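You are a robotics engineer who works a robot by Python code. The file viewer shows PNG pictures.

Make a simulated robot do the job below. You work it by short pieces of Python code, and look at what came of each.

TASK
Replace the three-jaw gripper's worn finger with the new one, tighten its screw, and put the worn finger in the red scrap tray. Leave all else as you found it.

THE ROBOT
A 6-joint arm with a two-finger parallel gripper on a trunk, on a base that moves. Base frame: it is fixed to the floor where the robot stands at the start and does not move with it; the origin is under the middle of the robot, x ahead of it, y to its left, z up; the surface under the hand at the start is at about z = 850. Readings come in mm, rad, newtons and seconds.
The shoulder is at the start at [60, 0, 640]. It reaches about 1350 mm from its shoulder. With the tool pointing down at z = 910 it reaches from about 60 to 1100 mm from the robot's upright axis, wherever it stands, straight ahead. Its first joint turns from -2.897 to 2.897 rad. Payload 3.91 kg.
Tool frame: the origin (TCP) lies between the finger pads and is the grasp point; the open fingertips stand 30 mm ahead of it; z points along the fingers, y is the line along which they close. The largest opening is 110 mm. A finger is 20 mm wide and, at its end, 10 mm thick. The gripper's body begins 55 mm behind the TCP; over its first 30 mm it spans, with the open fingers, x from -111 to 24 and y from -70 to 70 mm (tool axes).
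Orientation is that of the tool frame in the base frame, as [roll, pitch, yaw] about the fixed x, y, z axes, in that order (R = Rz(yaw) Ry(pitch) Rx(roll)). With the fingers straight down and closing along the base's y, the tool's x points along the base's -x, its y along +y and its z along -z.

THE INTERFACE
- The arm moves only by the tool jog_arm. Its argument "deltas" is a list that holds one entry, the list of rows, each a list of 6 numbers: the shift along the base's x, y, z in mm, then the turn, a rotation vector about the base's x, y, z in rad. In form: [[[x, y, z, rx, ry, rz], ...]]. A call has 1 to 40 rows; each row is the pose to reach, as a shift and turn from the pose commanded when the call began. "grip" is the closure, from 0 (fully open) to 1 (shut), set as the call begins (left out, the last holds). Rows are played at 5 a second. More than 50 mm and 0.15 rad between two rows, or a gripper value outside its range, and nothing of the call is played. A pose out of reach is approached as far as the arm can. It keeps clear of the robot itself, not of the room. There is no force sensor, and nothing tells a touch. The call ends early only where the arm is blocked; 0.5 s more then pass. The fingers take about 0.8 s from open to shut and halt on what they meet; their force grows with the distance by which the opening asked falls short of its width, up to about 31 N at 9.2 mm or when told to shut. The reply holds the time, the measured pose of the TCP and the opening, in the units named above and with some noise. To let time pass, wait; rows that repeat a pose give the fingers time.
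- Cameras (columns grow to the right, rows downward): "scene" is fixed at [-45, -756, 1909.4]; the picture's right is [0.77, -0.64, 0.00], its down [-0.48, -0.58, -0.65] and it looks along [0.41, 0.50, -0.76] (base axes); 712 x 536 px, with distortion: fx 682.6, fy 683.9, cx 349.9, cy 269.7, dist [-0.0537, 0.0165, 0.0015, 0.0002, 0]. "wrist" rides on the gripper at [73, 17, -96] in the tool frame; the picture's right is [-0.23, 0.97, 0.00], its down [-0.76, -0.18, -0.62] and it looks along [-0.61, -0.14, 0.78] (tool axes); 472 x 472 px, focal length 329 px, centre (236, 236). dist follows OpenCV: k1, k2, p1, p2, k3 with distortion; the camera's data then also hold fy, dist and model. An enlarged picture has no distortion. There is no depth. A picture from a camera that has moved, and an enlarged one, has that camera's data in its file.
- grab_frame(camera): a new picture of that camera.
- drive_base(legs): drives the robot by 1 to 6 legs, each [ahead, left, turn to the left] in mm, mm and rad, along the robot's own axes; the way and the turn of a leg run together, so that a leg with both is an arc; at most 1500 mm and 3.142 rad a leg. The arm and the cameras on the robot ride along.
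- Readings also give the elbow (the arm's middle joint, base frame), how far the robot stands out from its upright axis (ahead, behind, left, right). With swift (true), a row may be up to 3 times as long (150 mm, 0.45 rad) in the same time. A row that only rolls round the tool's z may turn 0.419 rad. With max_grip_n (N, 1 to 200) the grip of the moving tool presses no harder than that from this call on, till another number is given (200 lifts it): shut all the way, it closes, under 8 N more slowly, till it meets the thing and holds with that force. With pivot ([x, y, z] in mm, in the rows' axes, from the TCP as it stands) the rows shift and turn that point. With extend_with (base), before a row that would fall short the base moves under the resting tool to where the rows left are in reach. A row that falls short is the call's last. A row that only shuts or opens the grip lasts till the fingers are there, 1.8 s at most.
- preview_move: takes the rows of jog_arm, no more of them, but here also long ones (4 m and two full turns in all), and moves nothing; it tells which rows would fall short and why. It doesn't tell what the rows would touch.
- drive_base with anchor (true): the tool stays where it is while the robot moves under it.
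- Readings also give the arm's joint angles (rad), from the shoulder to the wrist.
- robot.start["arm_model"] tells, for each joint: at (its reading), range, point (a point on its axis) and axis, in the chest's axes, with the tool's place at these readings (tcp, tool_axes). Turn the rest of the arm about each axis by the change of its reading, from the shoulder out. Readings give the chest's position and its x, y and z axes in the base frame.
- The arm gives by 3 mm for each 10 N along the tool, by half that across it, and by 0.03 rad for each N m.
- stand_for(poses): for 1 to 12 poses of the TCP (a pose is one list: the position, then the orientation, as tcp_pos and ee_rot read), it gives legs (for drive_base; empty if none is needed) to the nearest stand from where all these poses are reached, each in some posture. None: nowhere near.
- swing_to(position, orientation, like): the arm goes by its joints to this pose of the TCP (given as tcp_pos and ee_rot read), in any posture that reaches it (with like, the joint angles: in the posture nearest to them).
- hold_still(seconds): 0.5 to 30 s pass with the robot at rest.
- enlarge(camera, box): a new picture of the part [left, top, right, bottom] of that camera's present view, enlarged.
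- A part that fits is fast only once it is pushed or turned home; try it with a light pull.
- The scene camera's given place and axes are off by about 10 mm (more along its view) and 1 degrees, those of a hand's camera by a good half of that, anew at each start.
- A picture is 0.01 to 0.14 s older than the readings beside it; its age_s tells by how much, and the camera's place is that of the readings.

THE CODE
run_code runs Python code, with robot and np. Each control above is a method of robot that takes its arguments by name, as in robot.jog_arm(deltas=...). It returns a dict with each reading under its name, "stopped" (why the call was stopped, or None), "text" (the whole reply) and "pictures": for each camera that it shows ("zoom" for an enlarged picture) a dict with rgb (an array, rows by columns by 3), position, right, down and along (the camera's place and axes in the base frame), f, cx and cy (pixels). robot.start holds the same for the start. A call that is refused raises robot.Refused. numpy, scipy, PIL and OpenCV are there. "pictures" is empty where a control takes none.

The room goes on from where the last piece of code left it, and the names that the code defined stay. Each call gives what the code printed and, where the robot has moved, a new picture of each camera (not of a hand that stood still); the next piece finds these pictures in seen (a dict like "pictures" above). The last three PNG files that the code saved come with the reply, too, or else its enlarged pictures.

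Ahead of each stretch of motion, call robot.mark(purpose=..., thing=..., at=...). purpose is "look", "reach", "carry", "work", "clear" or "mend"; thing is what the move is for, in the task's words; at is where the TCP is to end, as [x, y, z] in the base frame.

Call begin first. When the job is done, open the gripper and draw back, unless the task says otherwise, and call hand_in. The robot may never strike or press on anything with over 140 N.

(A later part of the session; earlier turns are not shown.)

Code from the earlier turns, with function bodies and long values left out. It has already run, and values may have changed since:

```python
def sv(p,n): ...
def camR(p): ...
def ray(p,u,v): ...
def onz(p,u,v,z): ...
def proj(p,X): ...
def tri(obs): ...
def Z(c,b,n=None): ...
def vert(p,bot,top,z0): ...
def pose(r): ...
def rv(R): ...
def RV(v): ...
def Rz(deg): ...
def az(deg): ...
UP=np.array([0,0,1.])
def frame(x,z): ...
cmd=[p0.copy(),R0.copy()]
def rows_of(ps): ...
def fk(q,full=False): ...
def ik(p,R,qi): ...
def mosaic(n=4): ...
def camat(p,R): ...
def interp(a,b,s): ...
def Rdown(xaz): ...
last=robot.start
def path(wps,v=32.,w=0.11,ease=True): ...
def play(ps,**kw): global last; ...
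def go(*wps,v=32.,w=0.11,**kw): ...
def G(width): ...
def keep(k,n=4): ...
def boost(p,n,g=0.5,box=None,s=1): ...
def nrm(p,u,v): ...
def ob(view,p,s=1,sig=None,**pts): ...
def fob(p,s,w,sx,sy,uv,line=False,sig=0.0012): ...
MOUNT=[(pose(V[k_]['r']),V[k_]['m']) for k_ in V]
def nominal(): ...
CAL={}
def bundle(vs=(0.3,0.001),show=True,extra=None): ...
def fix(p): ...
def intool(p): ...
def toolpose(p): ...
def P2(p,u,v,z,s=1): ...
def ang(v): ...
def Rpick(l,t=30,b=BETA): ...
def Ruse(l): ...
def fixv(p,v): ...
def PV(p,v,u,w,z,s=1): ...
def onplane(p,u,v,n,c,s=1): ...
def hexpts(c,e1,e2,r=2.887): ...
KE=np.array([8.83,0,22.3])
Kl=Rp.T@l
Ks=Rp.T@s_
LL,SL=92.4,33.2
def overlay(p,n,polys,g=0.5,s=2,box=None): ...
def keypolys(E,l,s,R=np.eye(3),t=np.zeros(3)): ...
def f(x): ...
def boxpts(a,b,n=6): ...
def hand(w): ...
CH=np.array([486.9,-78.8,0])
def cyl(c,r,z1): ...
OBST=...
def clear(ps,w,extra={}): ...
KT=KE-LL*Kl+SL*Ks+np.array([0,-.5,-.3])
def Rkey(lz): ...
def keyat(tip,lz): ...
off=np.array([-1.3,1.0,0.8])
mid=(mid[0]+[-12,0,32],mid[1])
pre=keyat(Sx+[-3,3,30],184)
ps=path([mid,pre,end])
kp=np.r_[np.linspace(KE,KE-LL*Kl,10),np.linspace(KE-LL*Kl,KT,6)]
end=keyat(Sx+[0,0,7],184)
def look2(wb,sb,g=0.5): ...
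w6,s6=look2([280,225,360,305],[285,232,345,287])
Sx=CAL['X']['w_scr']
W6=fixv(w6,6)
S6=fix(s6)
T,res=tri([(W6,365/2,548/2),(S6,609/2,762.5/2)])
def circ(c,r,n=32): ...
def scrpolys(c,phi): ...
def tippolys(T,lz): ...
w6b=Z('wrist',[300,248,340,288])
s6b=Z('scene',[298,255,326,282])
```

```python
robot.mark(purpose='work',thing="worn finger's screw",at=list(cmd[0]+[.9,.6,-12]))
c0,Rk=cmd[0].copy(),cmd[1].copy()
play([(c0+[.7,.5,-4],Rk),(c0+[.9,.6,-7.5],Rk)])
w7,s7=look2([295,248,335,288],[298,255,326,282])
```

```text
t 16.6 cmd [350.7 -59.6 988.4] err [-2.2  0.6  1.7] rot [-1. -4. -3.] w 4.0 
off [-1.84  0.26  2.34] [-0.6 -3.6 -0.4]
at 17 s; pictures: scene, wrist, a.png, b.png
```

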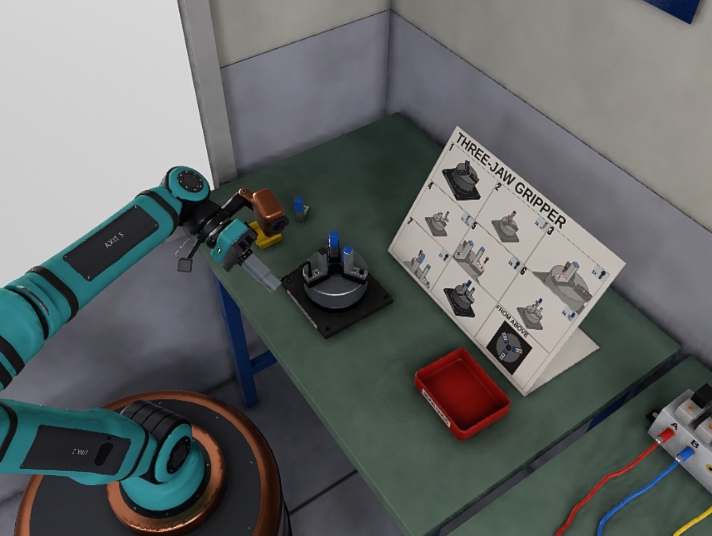

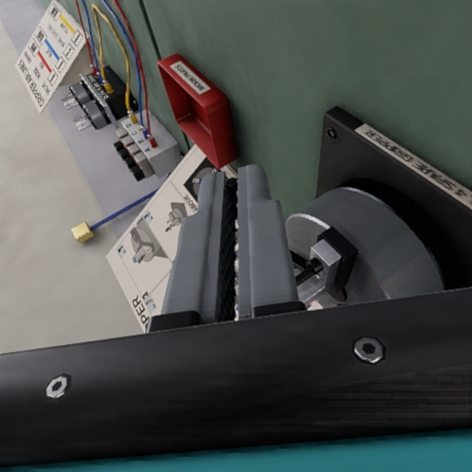

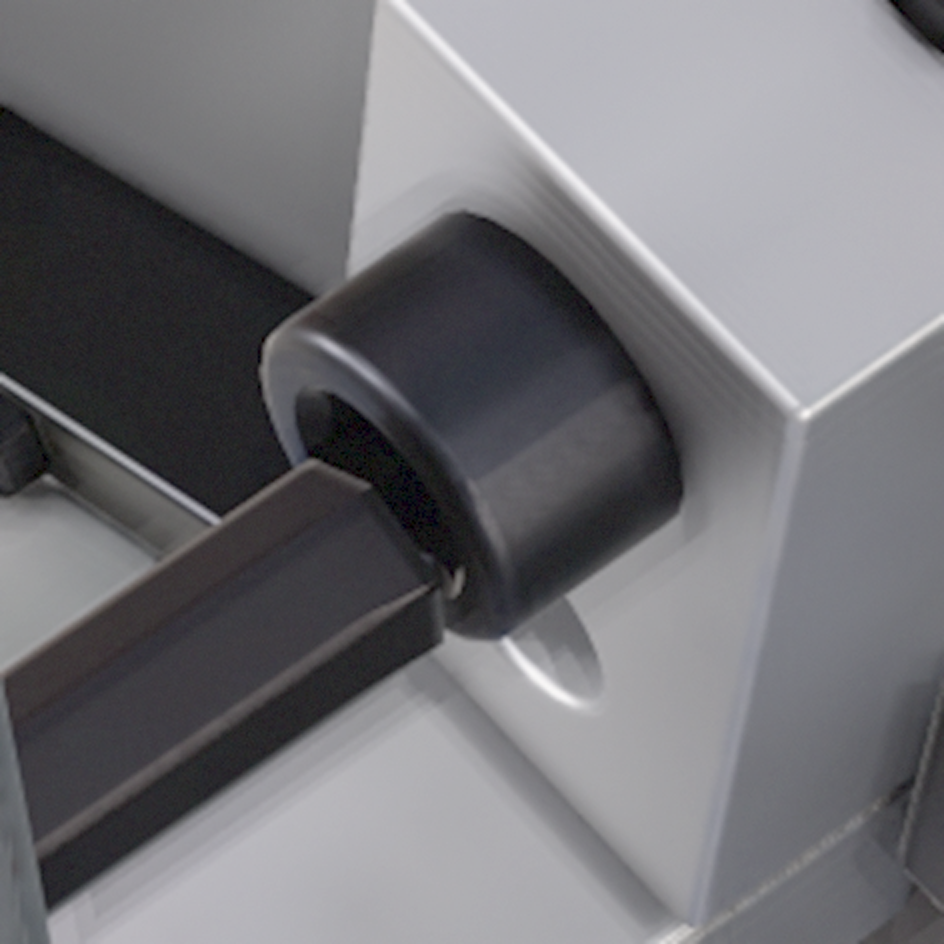

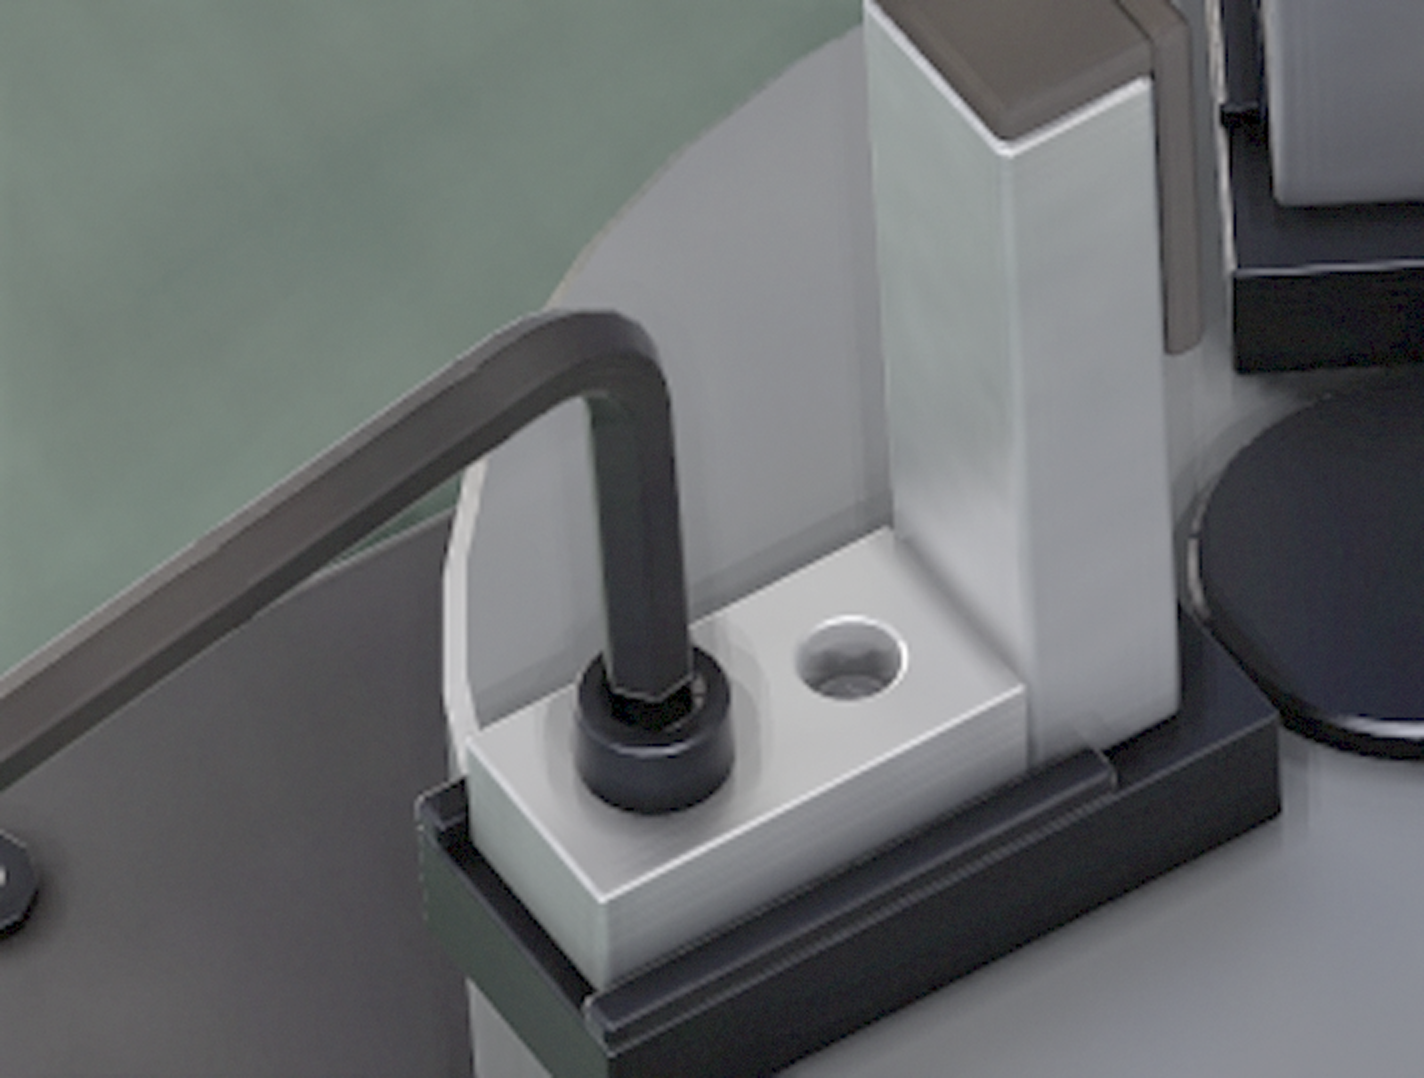

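```python
def axis_xy(obs):
    """vertical axis from silhouette point pairs: obs=[(pic,(u1,v1),(u2,v2))], 2x pixel coords"""
    A_=[];b=[]
    for p,a,c in obs:
        ds=[]
        for u,v in (a,c):
            o,d=ray(p,(u+.5)/2,(v+.5)/2);ds.append(d[:2]/np.linalg.norm(d[:2]))
        d=ds[0]+ds[1];d/=np.linalg.norm(d);n=np.array([-d[1],d[0]]);A_.append(n);b.append(n@o[:2])
    return np.linalg.solve(np.array(A_),np.array(b))
W,S=fix(w7),fix(s7)
sc=axis_xy([(W,(365,272),(600,569)),(S,(574,720),(733,720))]);ky=axis_xy([(W,(315,459),(443,640)),(S,(607,660),(692,660))])
print(sc,ky,ky-sc,tri([(W,379/2,550/2),(S,650/2,668/2)]),tri([(W,380/2,490/2),(S,652/2,697/2)]))
d=sc-ky;c1=cmd[0]+np.r_[d,-1.0]
play([(c1,Rk)]*2)
w7,s7=look2([295,248,335,288],[298,255,326,282])
```

```text
[436.363 -73.731] [437.076 -72.738] [0.712 0.993] (array([437.009, -72.793, 947.402]), [0.11, 0.11]) (array([436.257, -73.89 , 946.406]), [0.22, 0.22])
t 17.4 cmd [350.  -60.6 987.4] err [-2.9  1.2  0.8] rot [-1. -4. -1.] w 4.0 
off [-0.7   1.23  1.24] [-0.  -5.1 -1.9]
at 17 s; pictures: scene, wrist, a.png, b.png
```

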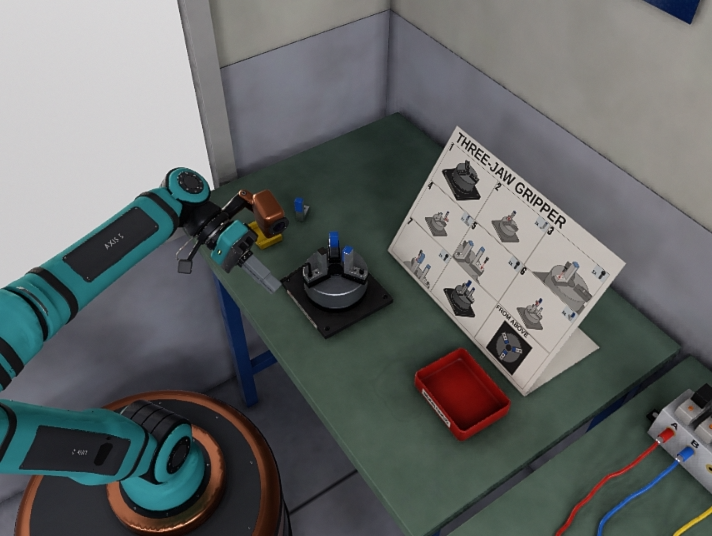

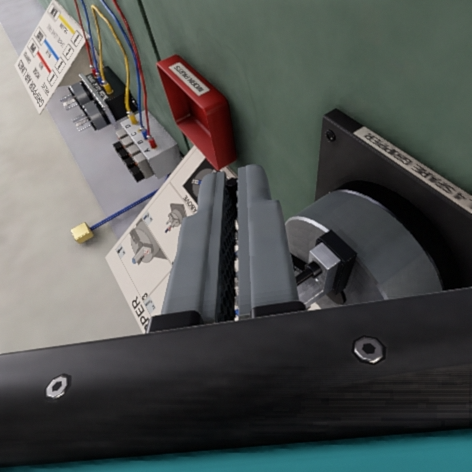

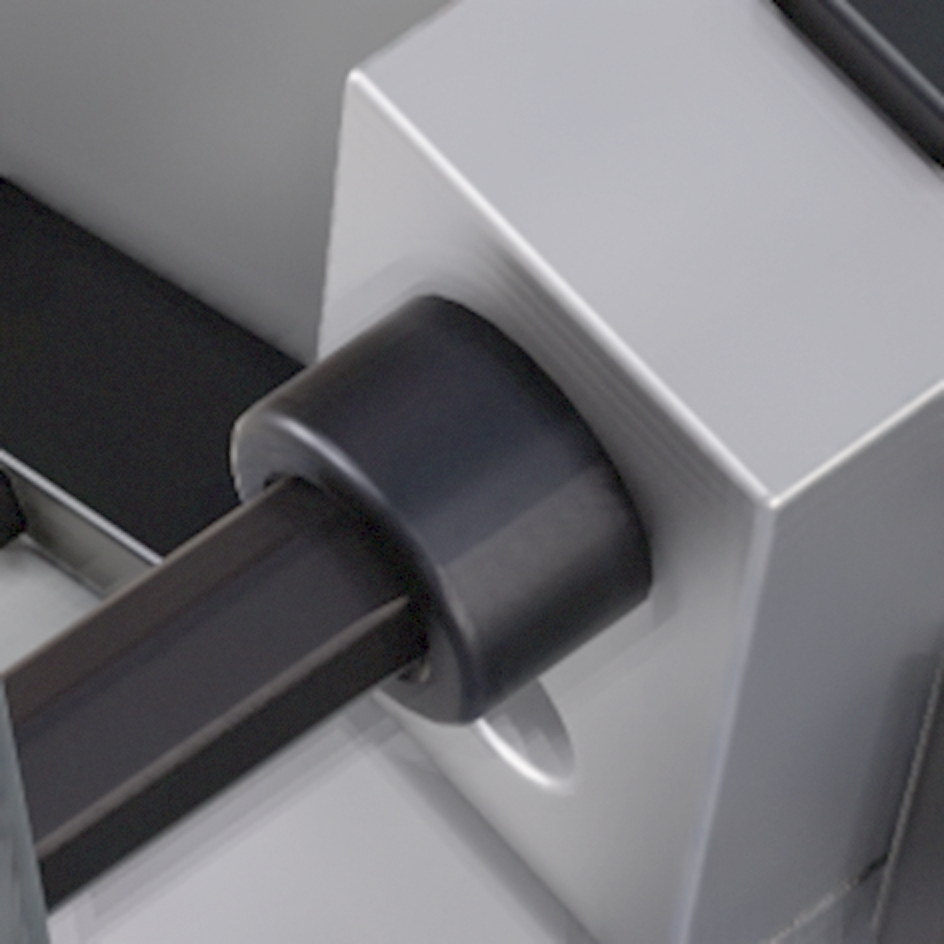

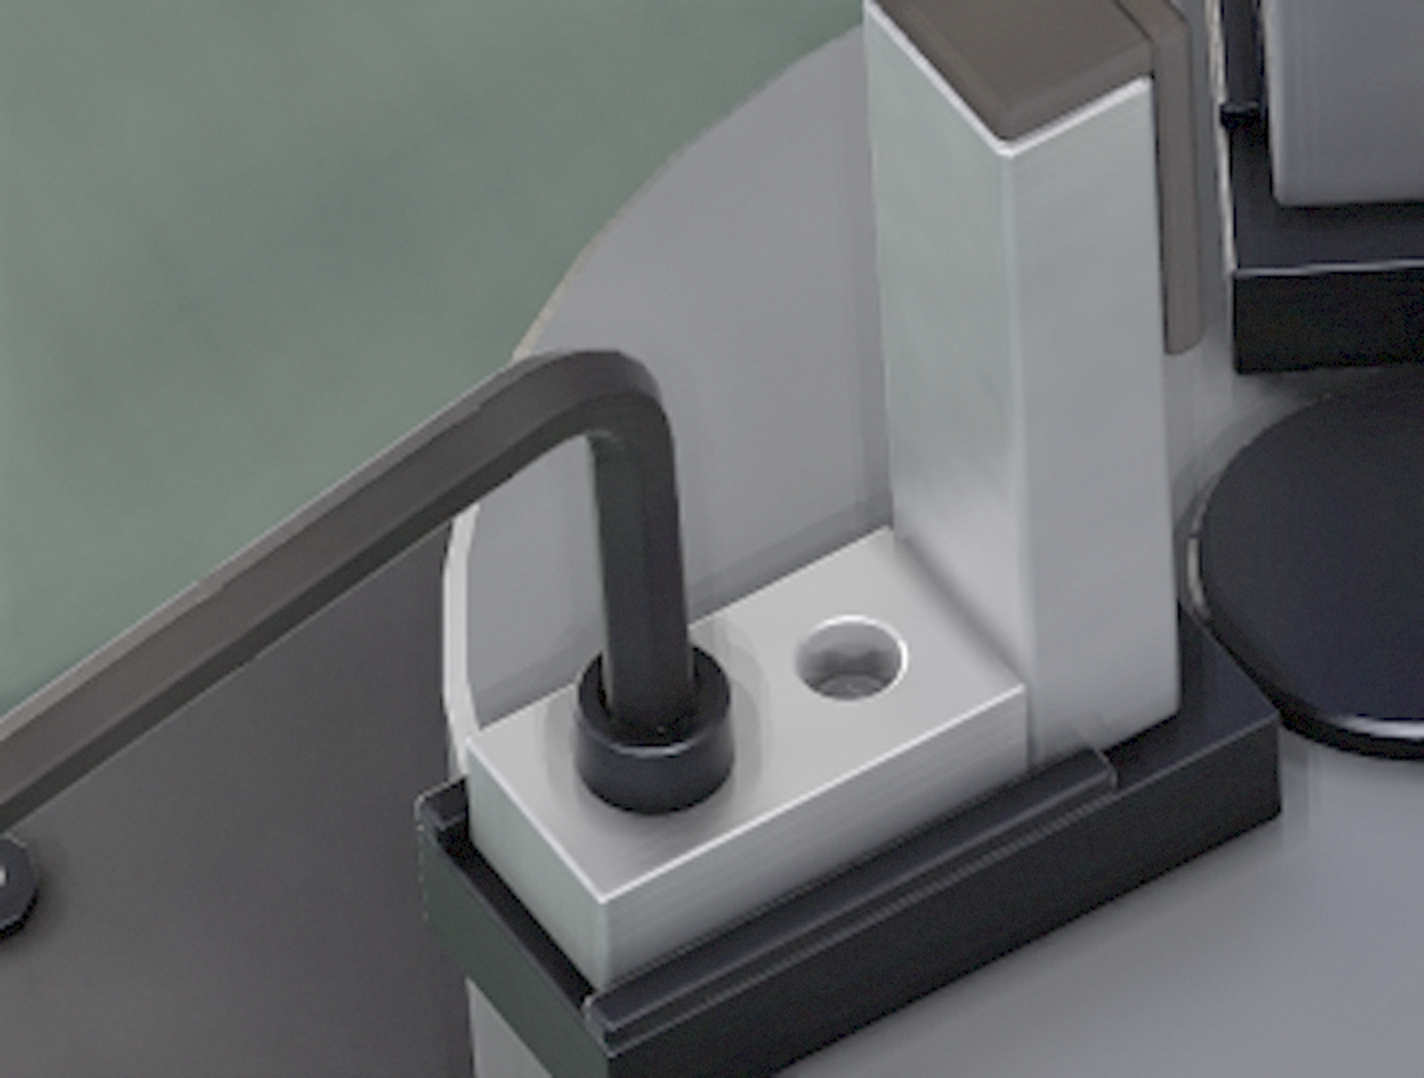

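```python
c2=cmd[0]+[0,0,-3.3]
play([(cmd[0]+[0,0,-1.8],Rk),(c2,Rk),(c2,Rk)])
w8,s8=look2([295,248,335,288],[298,255,326,282])
```

```text
t 18.1 cmd [350.  -60.6 984.1] err [-2.4  1.   1.6] rot [-1. -4. -3.] w 4.0 
off [-1.49  1.03  1.69] [-1.3 -5.7 -0.5]
at 18 s; pictures: scene, wrist, a.png, b.png
```

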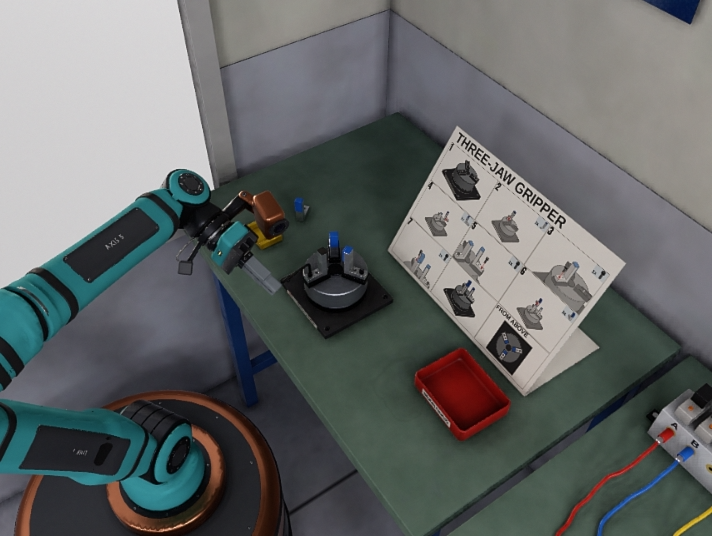

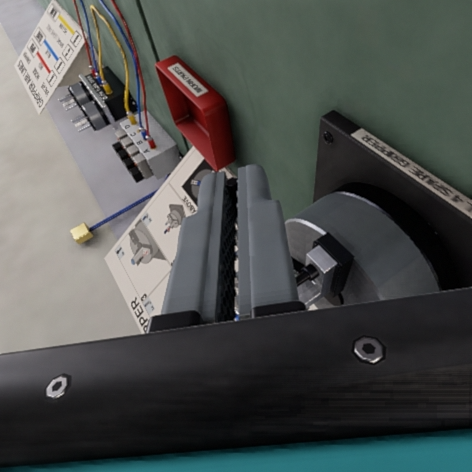

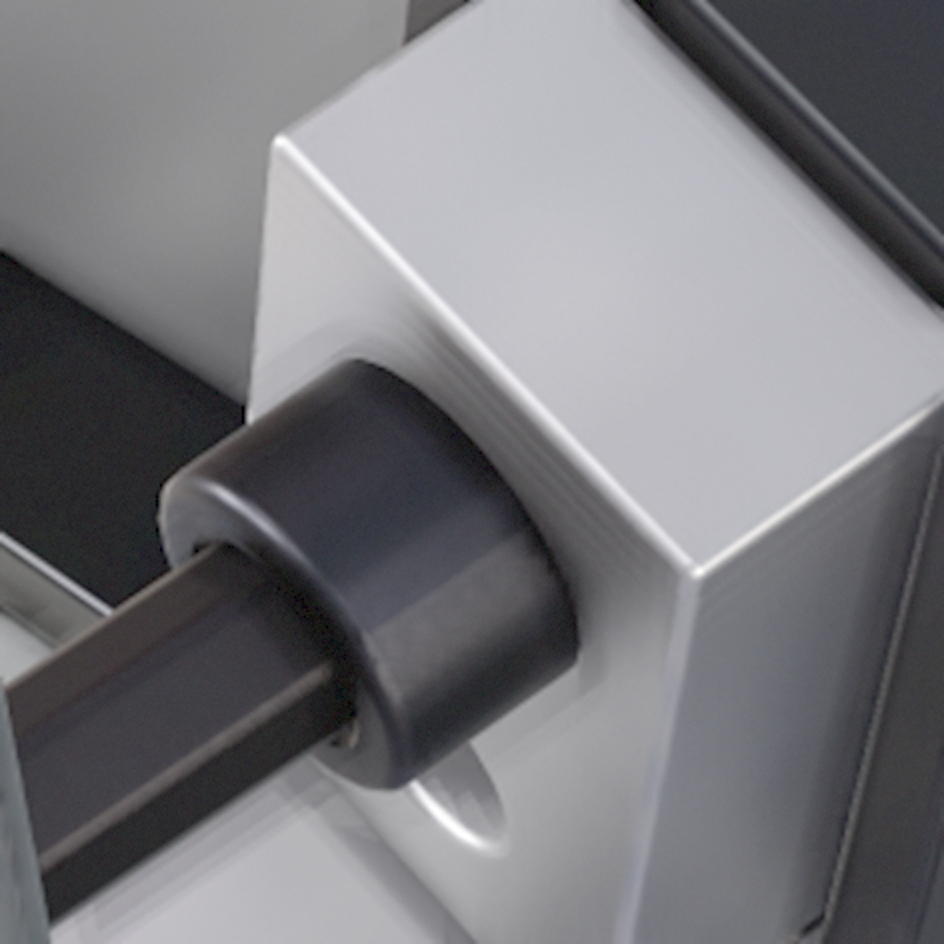

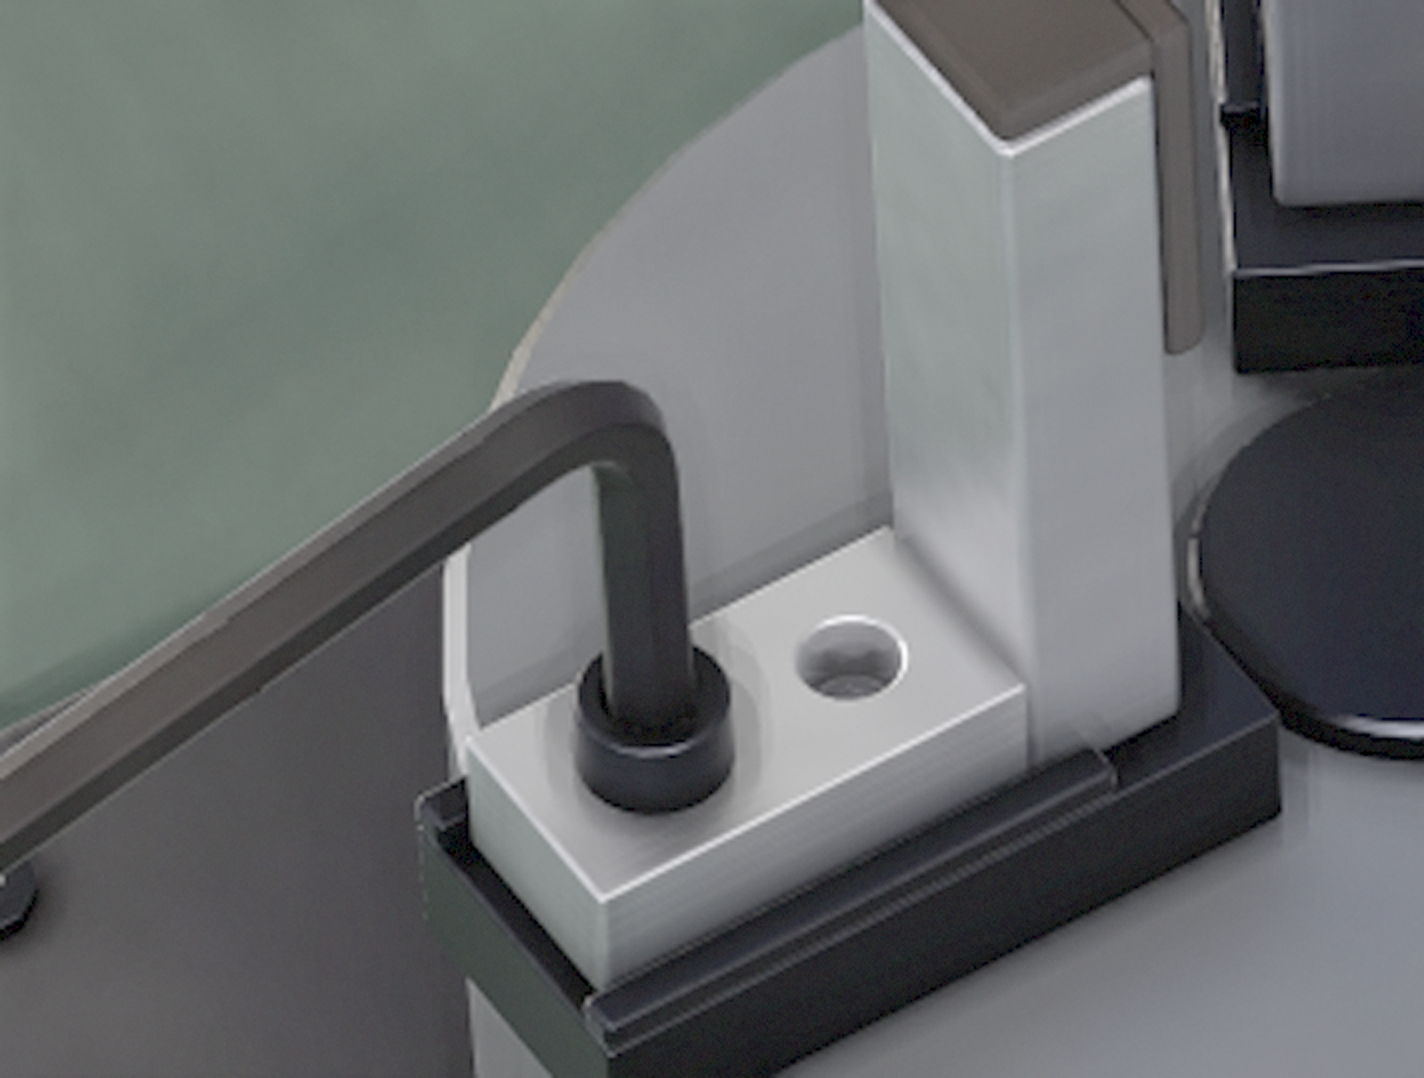

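```python
o,R=CAL['cams'][6];KT2=CAL['tt']+CAL['Rt']@(R.T@(T-o));print(KT,KT2);KT=KT2
piv=cmd[0]+cmd[1]@KT;print(piv);base=(cmd[0].copy(),cmd[1].copy())
def swing(a,dz=0): return (piv+Rz(a)@(base[0]-piv)+[0,0,dz],Rz(a)@base[1])
robot.mark(purpose='work',thing="worn finger's screw",at=list(swing(60)[0]))
play([swing(a) for a in (2,5,8,11,13.5,15)])
w9,s9=look2([285,238,345,298],[285,245,335,290])
```

```text
[-79.284  28.252  54.393] [-80.024  28.062  54.085]
[439.365 -74.495 940.146]
t 19.8 cmd [349.4 -84.2 984.1] err [-2.4 -0.1  0.8] rot [ 3. -3. -3.] w 4.0 
off [-0.16  2.46  0.83] [ 2.2 -0.7 -2.8]
at 20 s; pictures: scene, wrist, a.png, b.png
```

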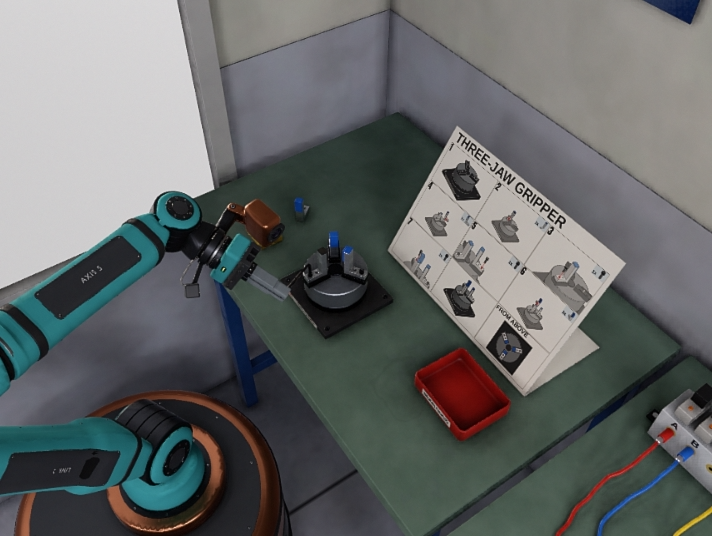

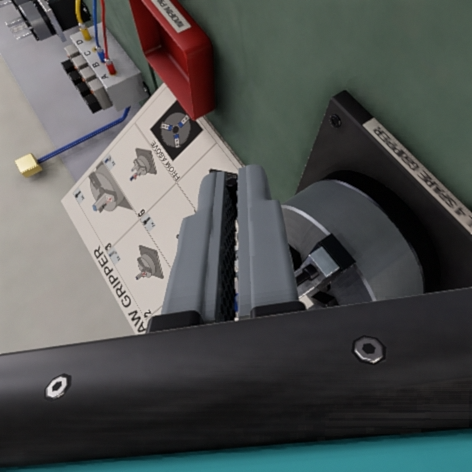

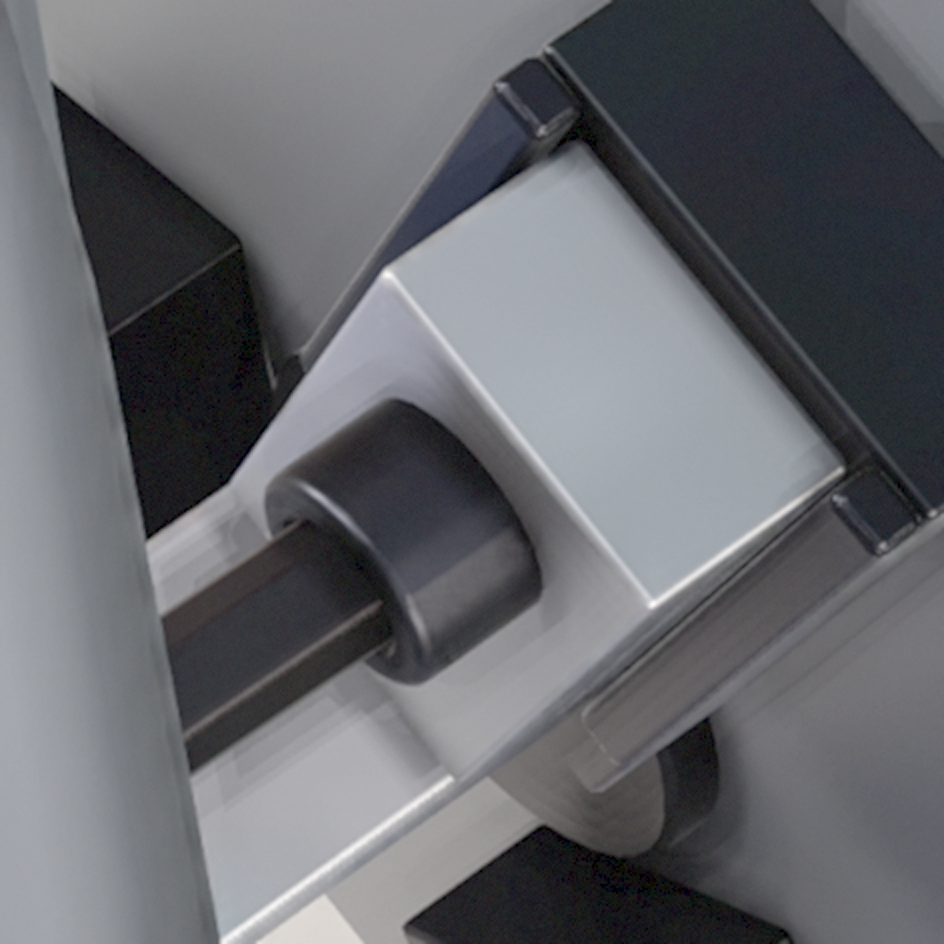

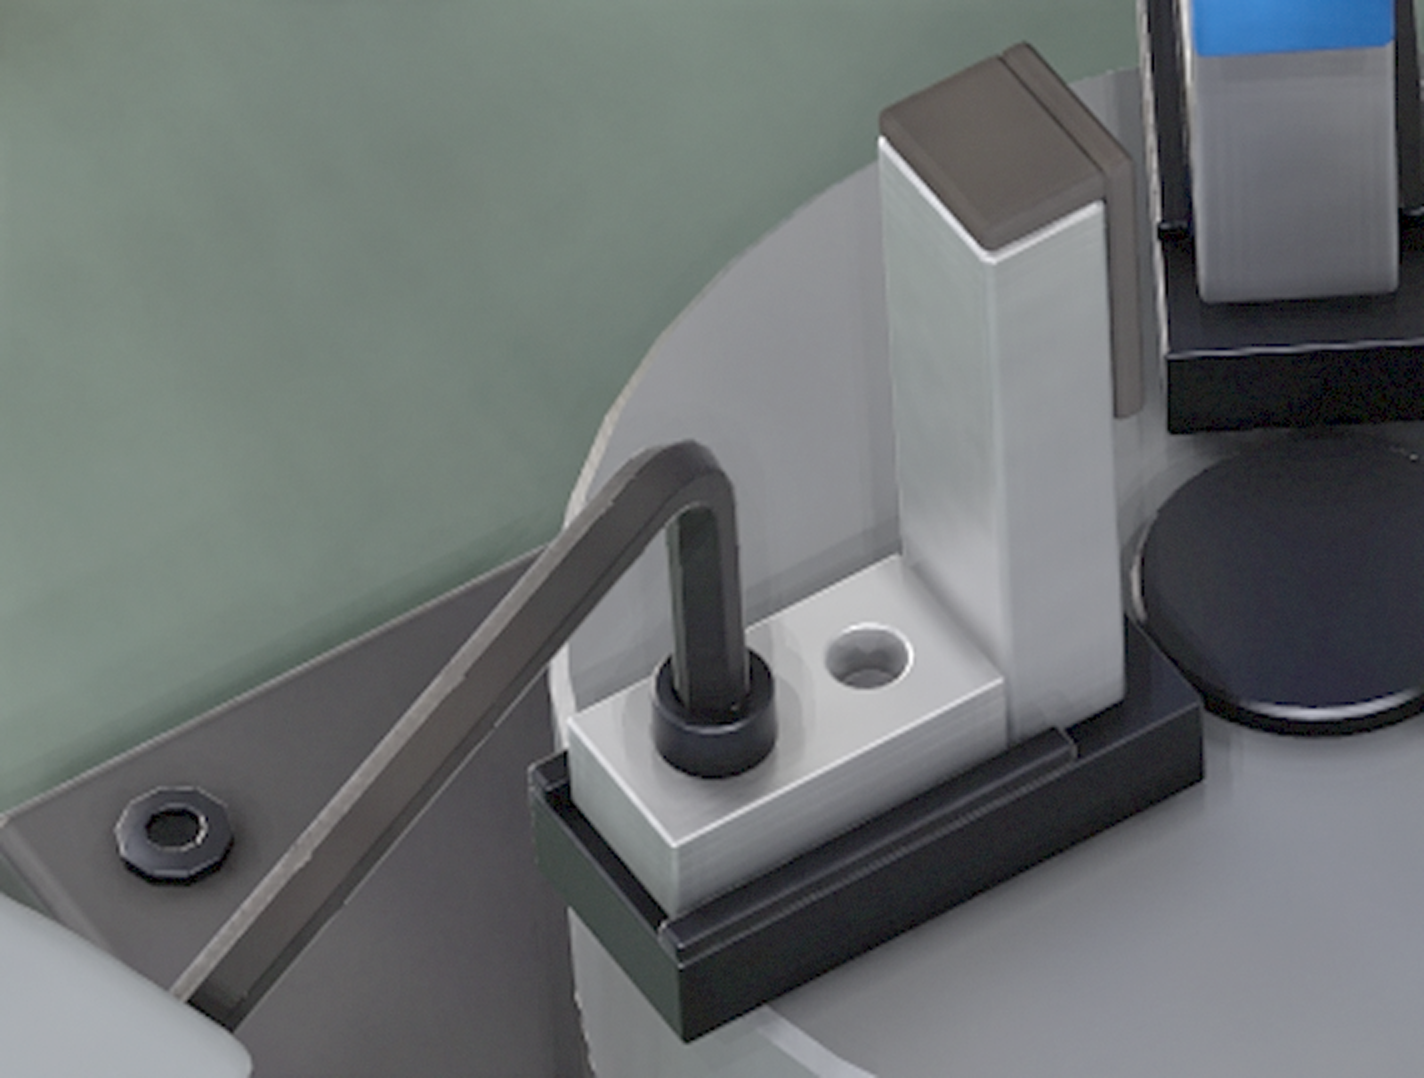

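```python
ze=Z('wrist',[185,150,305,270]);boost(ze,'c',0.5,s=2)
play([swing(a,0.15*a/60) for a in (18,23,29,35,41,47,53,58,60)])
w9,s9=look2([285,238,345,298],[285,245,335,290])
print(last['text'])
```

```text
t 22.5 cmd [ 382.7 -145.   984.3] err [-1.7  3.2  1.3] rot [ 4. -5. -3.] w 4.0 
off [-2.89  3.36  0.8 ] [ 2.2 -2.7 -0.6]
t: 22.5
tcp_pos: [381.0, -141.8, 985.6]
ee_rot: [-2.084, 0.092, -1.876]
grip_width: 4.0
joint angles: [0.592, -0.752, 0.0, 2.44, 0.635, 0.508, -2.21]
elbow: [-248.8, 206.4, 1104.5]
joints allow a turn about the tool's z of: [5.236, -0.698]
robot x, y, heading: [0.8, 0.0, 0.001]
stands out: [414.0, 348.0, 305.0, 305.0]
chest position: [61.0, 0.2, 639.2]
chest axes: [[1.0, 0.0, 0.0], [0.0, 1.0, -0.0008], [0.0, 0.0008, 1.0]]
at 23 s; pictures: scene, wrist, c.png, a.png, b.png
```

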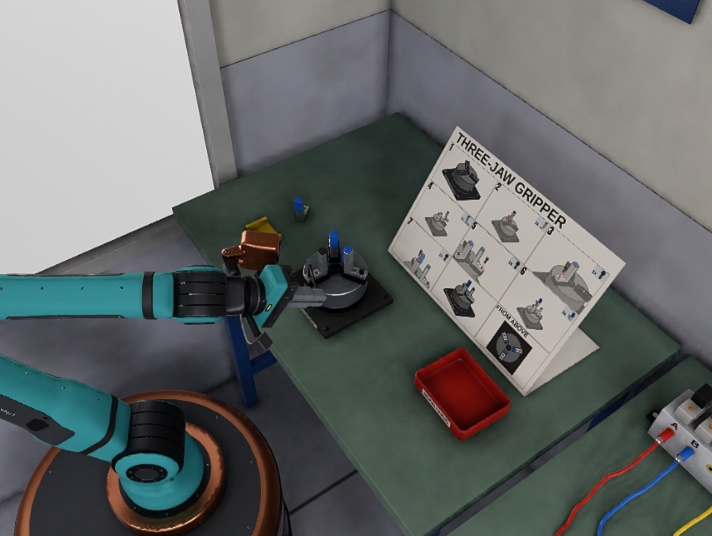

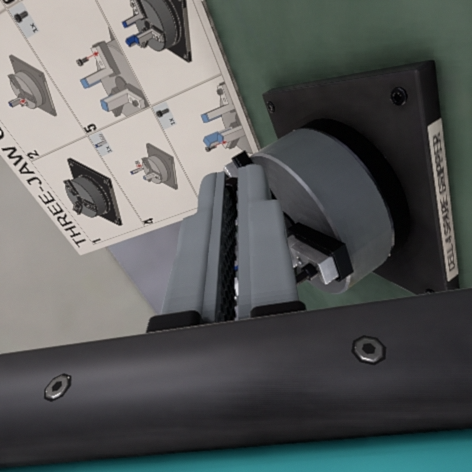

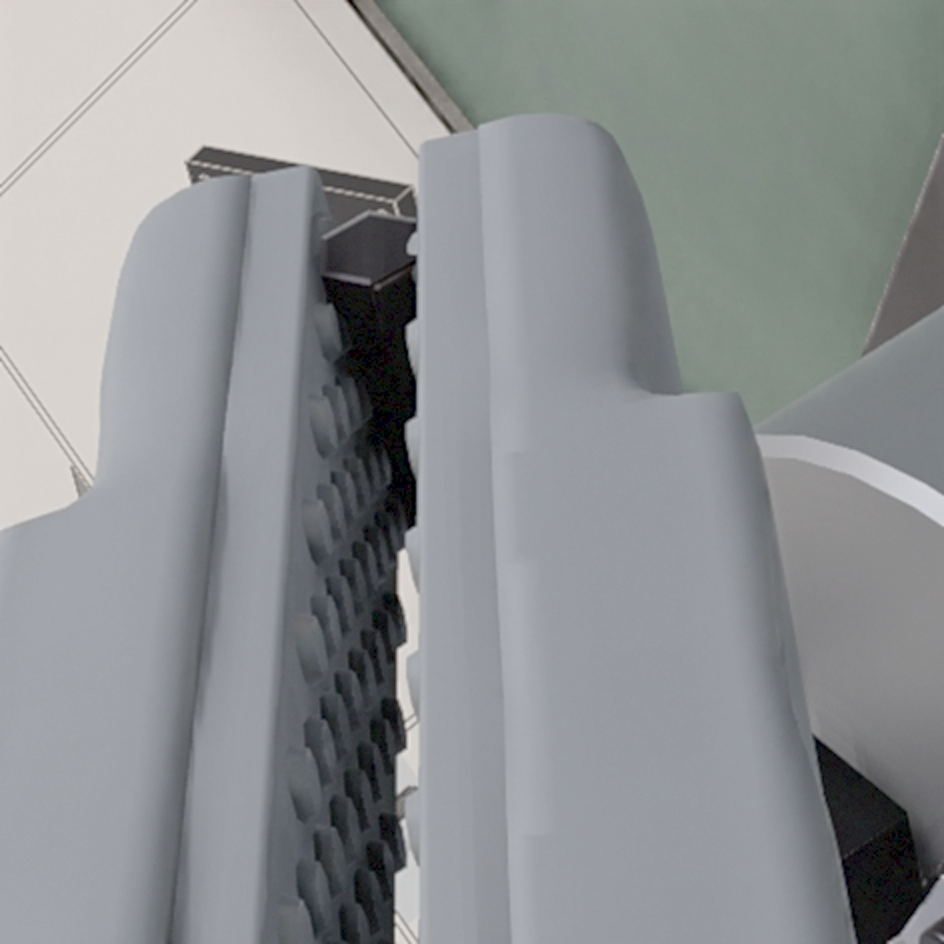

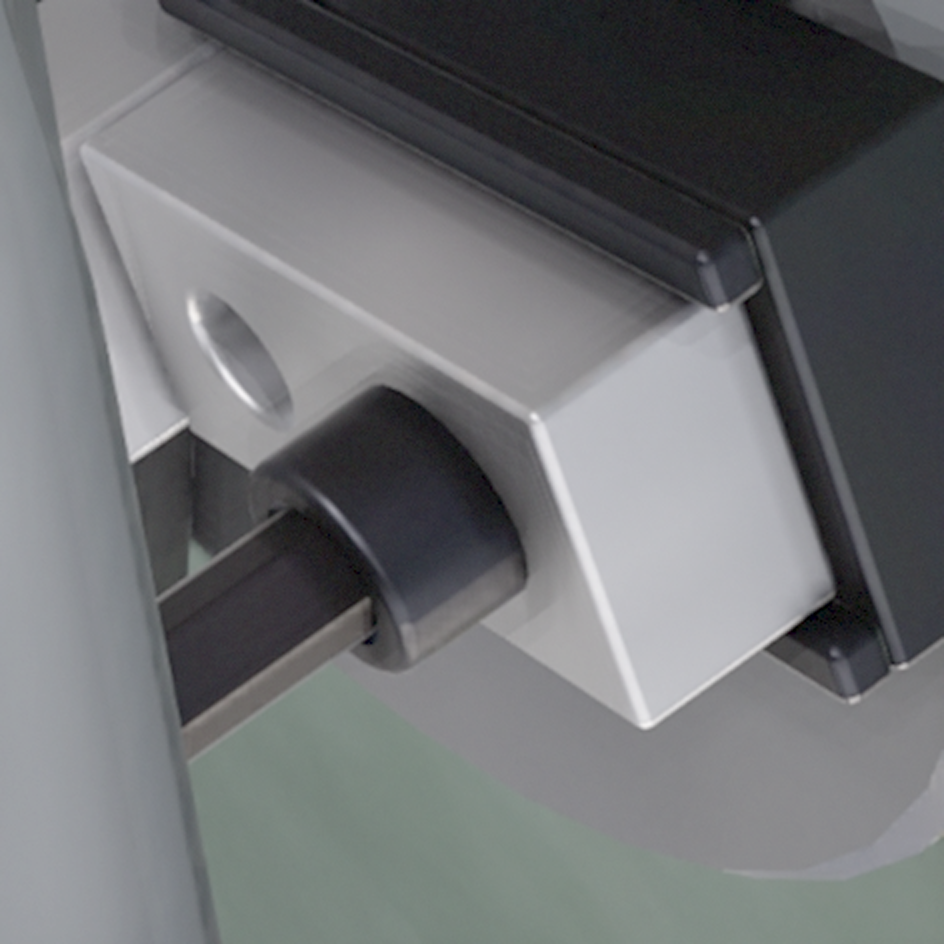

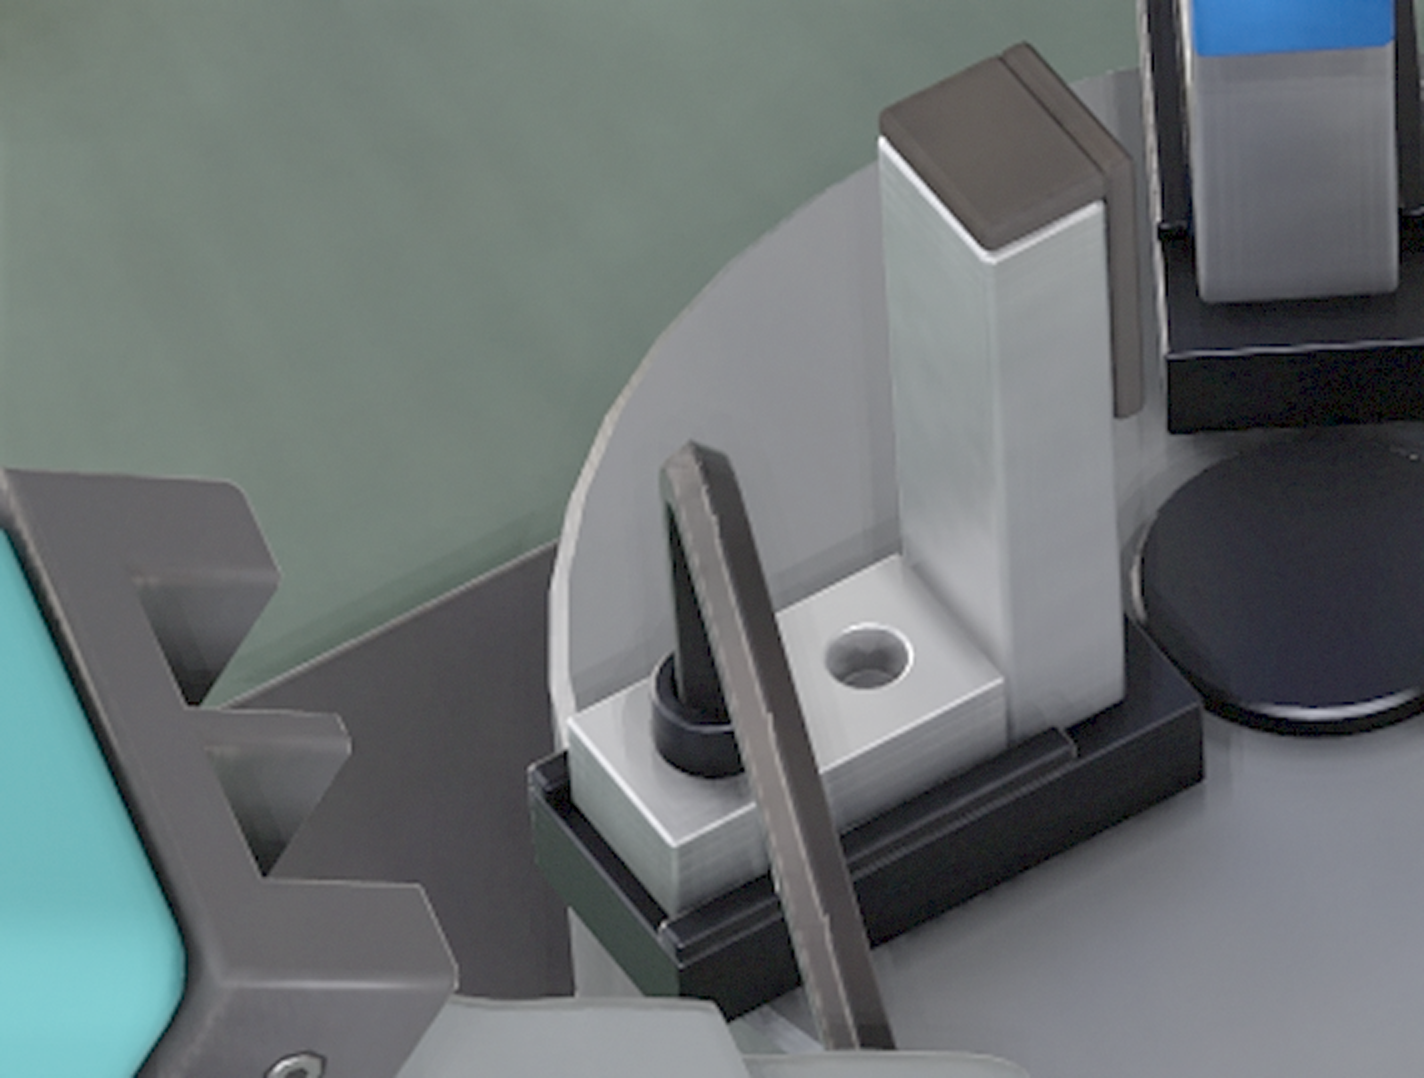

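```python
play([swing(a,0.2) for a in (62,66,70,73.5,75)]+[swing(75,z) for z in (0.2,3,8,15)])
w10,s10=look2([285,215,365,295],[298,255,326,282])
print(last['joint angles'])
```

```text
t 25.6 cmd [ 402.8 -157.2  999.1] err [-2.6  0.   1.9] rot [ 1. -3. -1.] w 4.0 
off [-0.17  2.34  0.63] [-2.2 -0.2 -0.3]
[0.777, -0.649, 0.0, 2.374, 1.007, 0.817, -2.752]
at 26 s; pictures: scene, wrist, a.png, b.png
```

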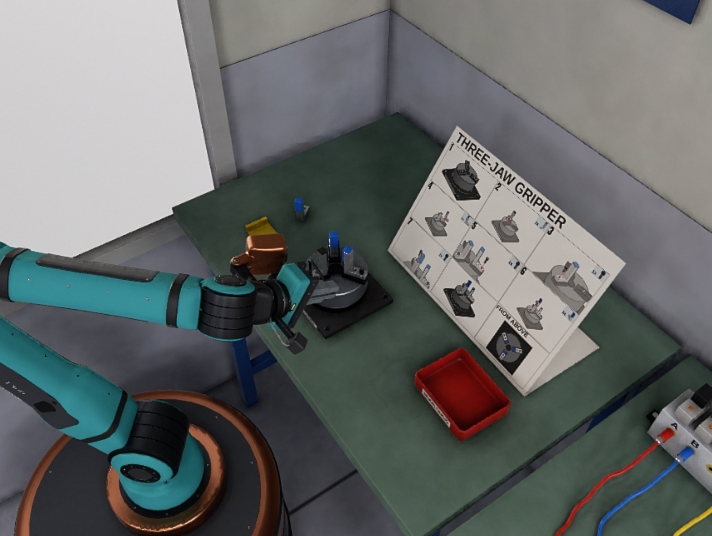

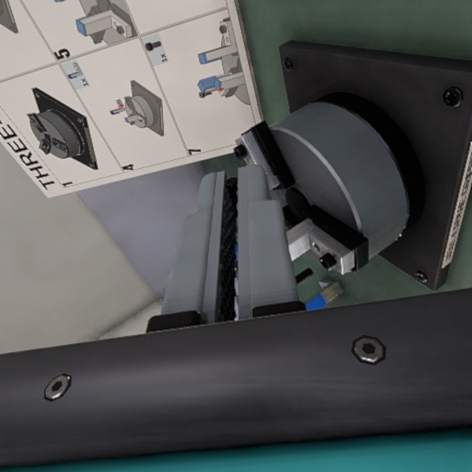

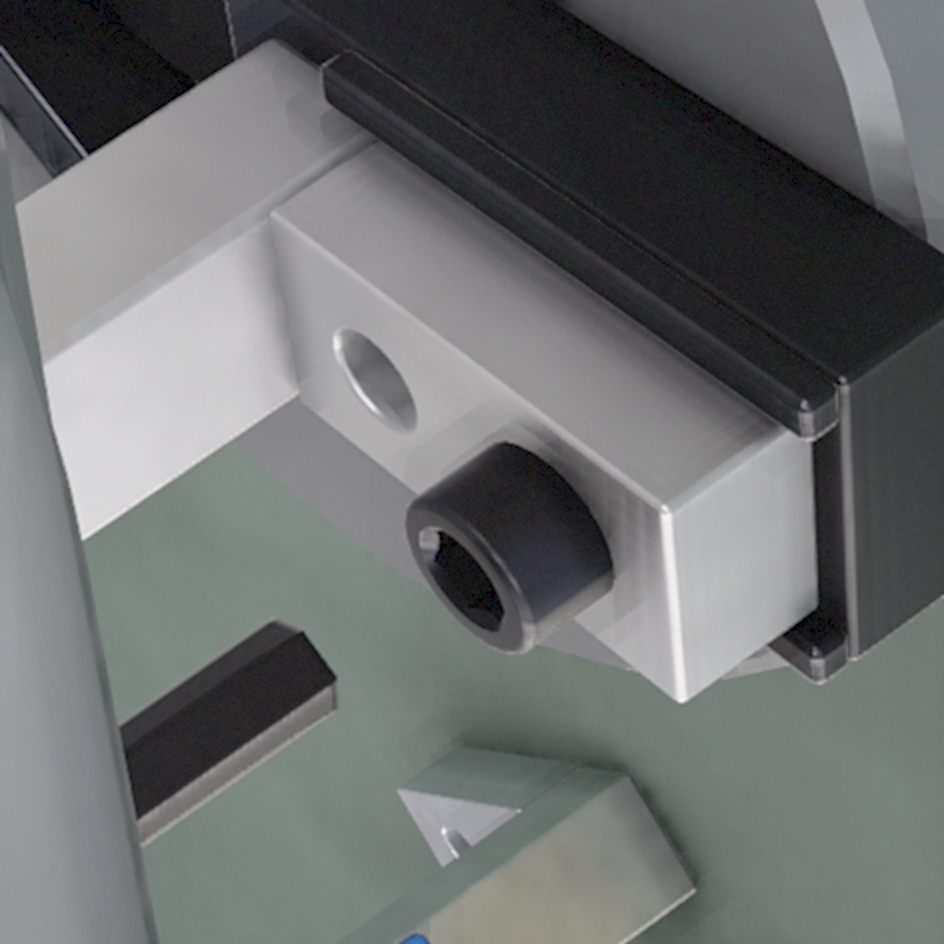

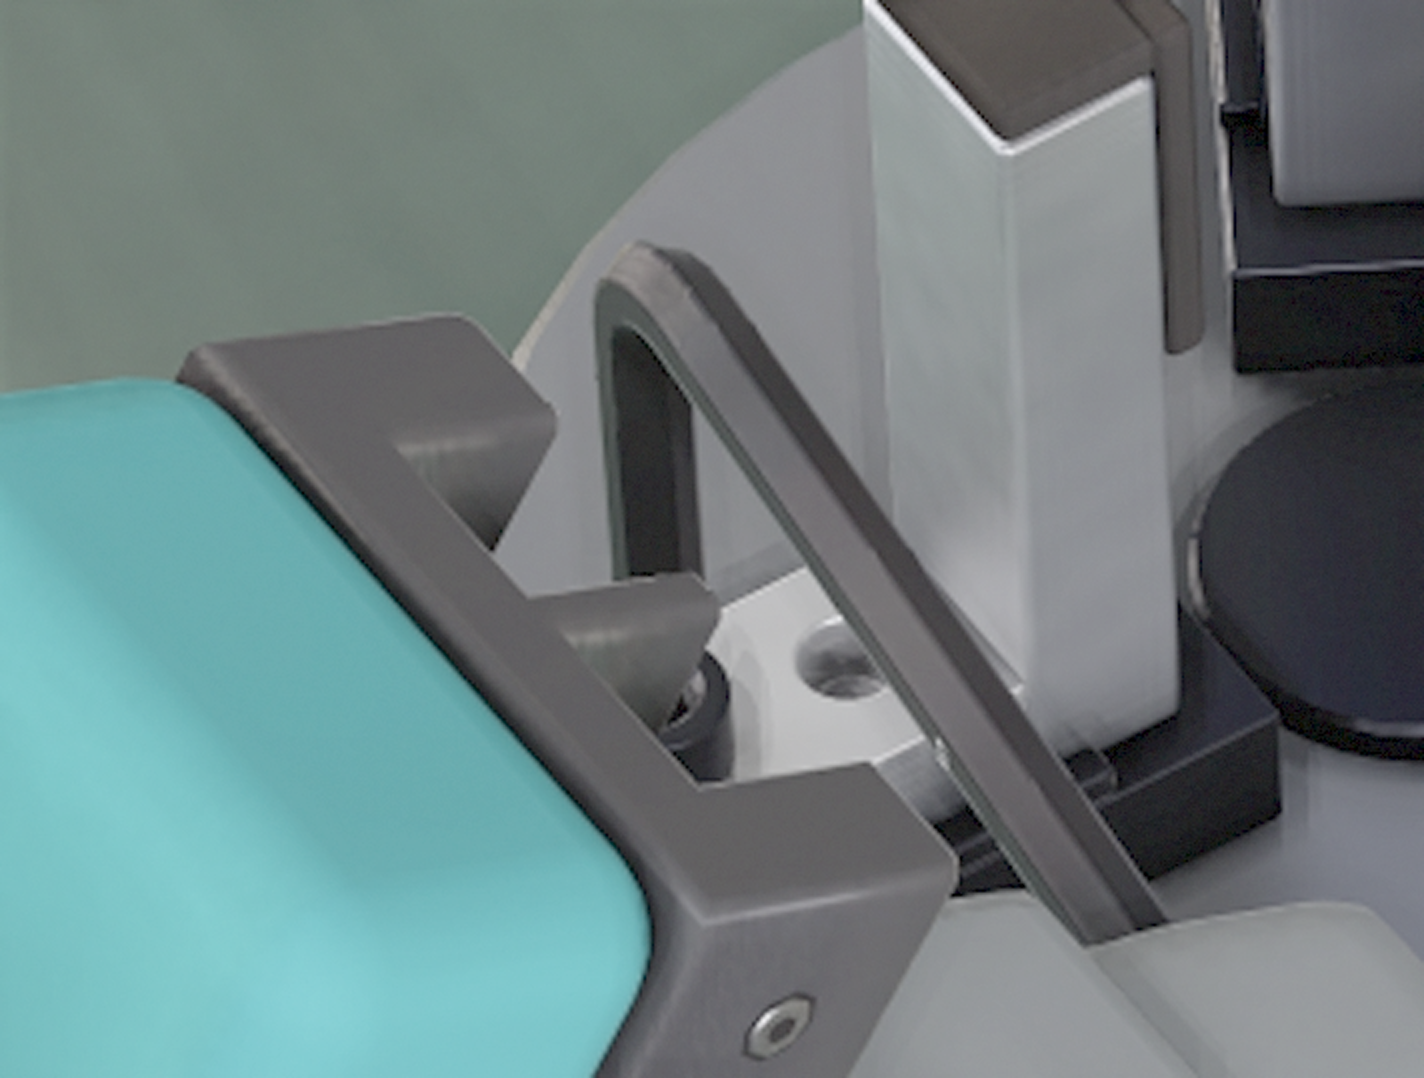

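```python
ob(10,w10,2,w_em=(666,511),w_ey=(682,703),w_pm=(273,214),w_py=(300,393),w_pin=(375,379),n_b=(696,891))
bundle(vs=(0.8,0.0015),show=False);print({k_:CAL['X'][k_] for k_ in ('w_scr','w_ey','w_em','w_py','w_pin')},CAL['tt'],CAL['dw'])
Sx=CAL['X']['w_scr']
w10b=Z('wrist',[314,250,340,276]);W=fixv(w10b,10)
boost(w10b,'a',0.4,s=2)
overlay(W,'b',[hexpts(Sx+[0,0,-.1],az(4),az(94),2.95),hexpts(Sx+[0,0,-.1],az(19),az(109),2.95),circ(Sx+[0,0,.2],4.7)],g=0.4)
```

```text
{'w_scr': array([437.156, -72.885, 945.085]), 'w_ey': array([429.307, -64.173, 939.178]), 'w_em': array([427.65 , -79.747, 939.247]), 'w_py': array([459.763, -67.295, 939.113]), 'w_pin': array([451.092, -74.203, 939.321])} [ 69.505  16.521 -91.288] [ 0.001 -0.004 -0.006]
at 26 s; pictures: a.png, b.png
```

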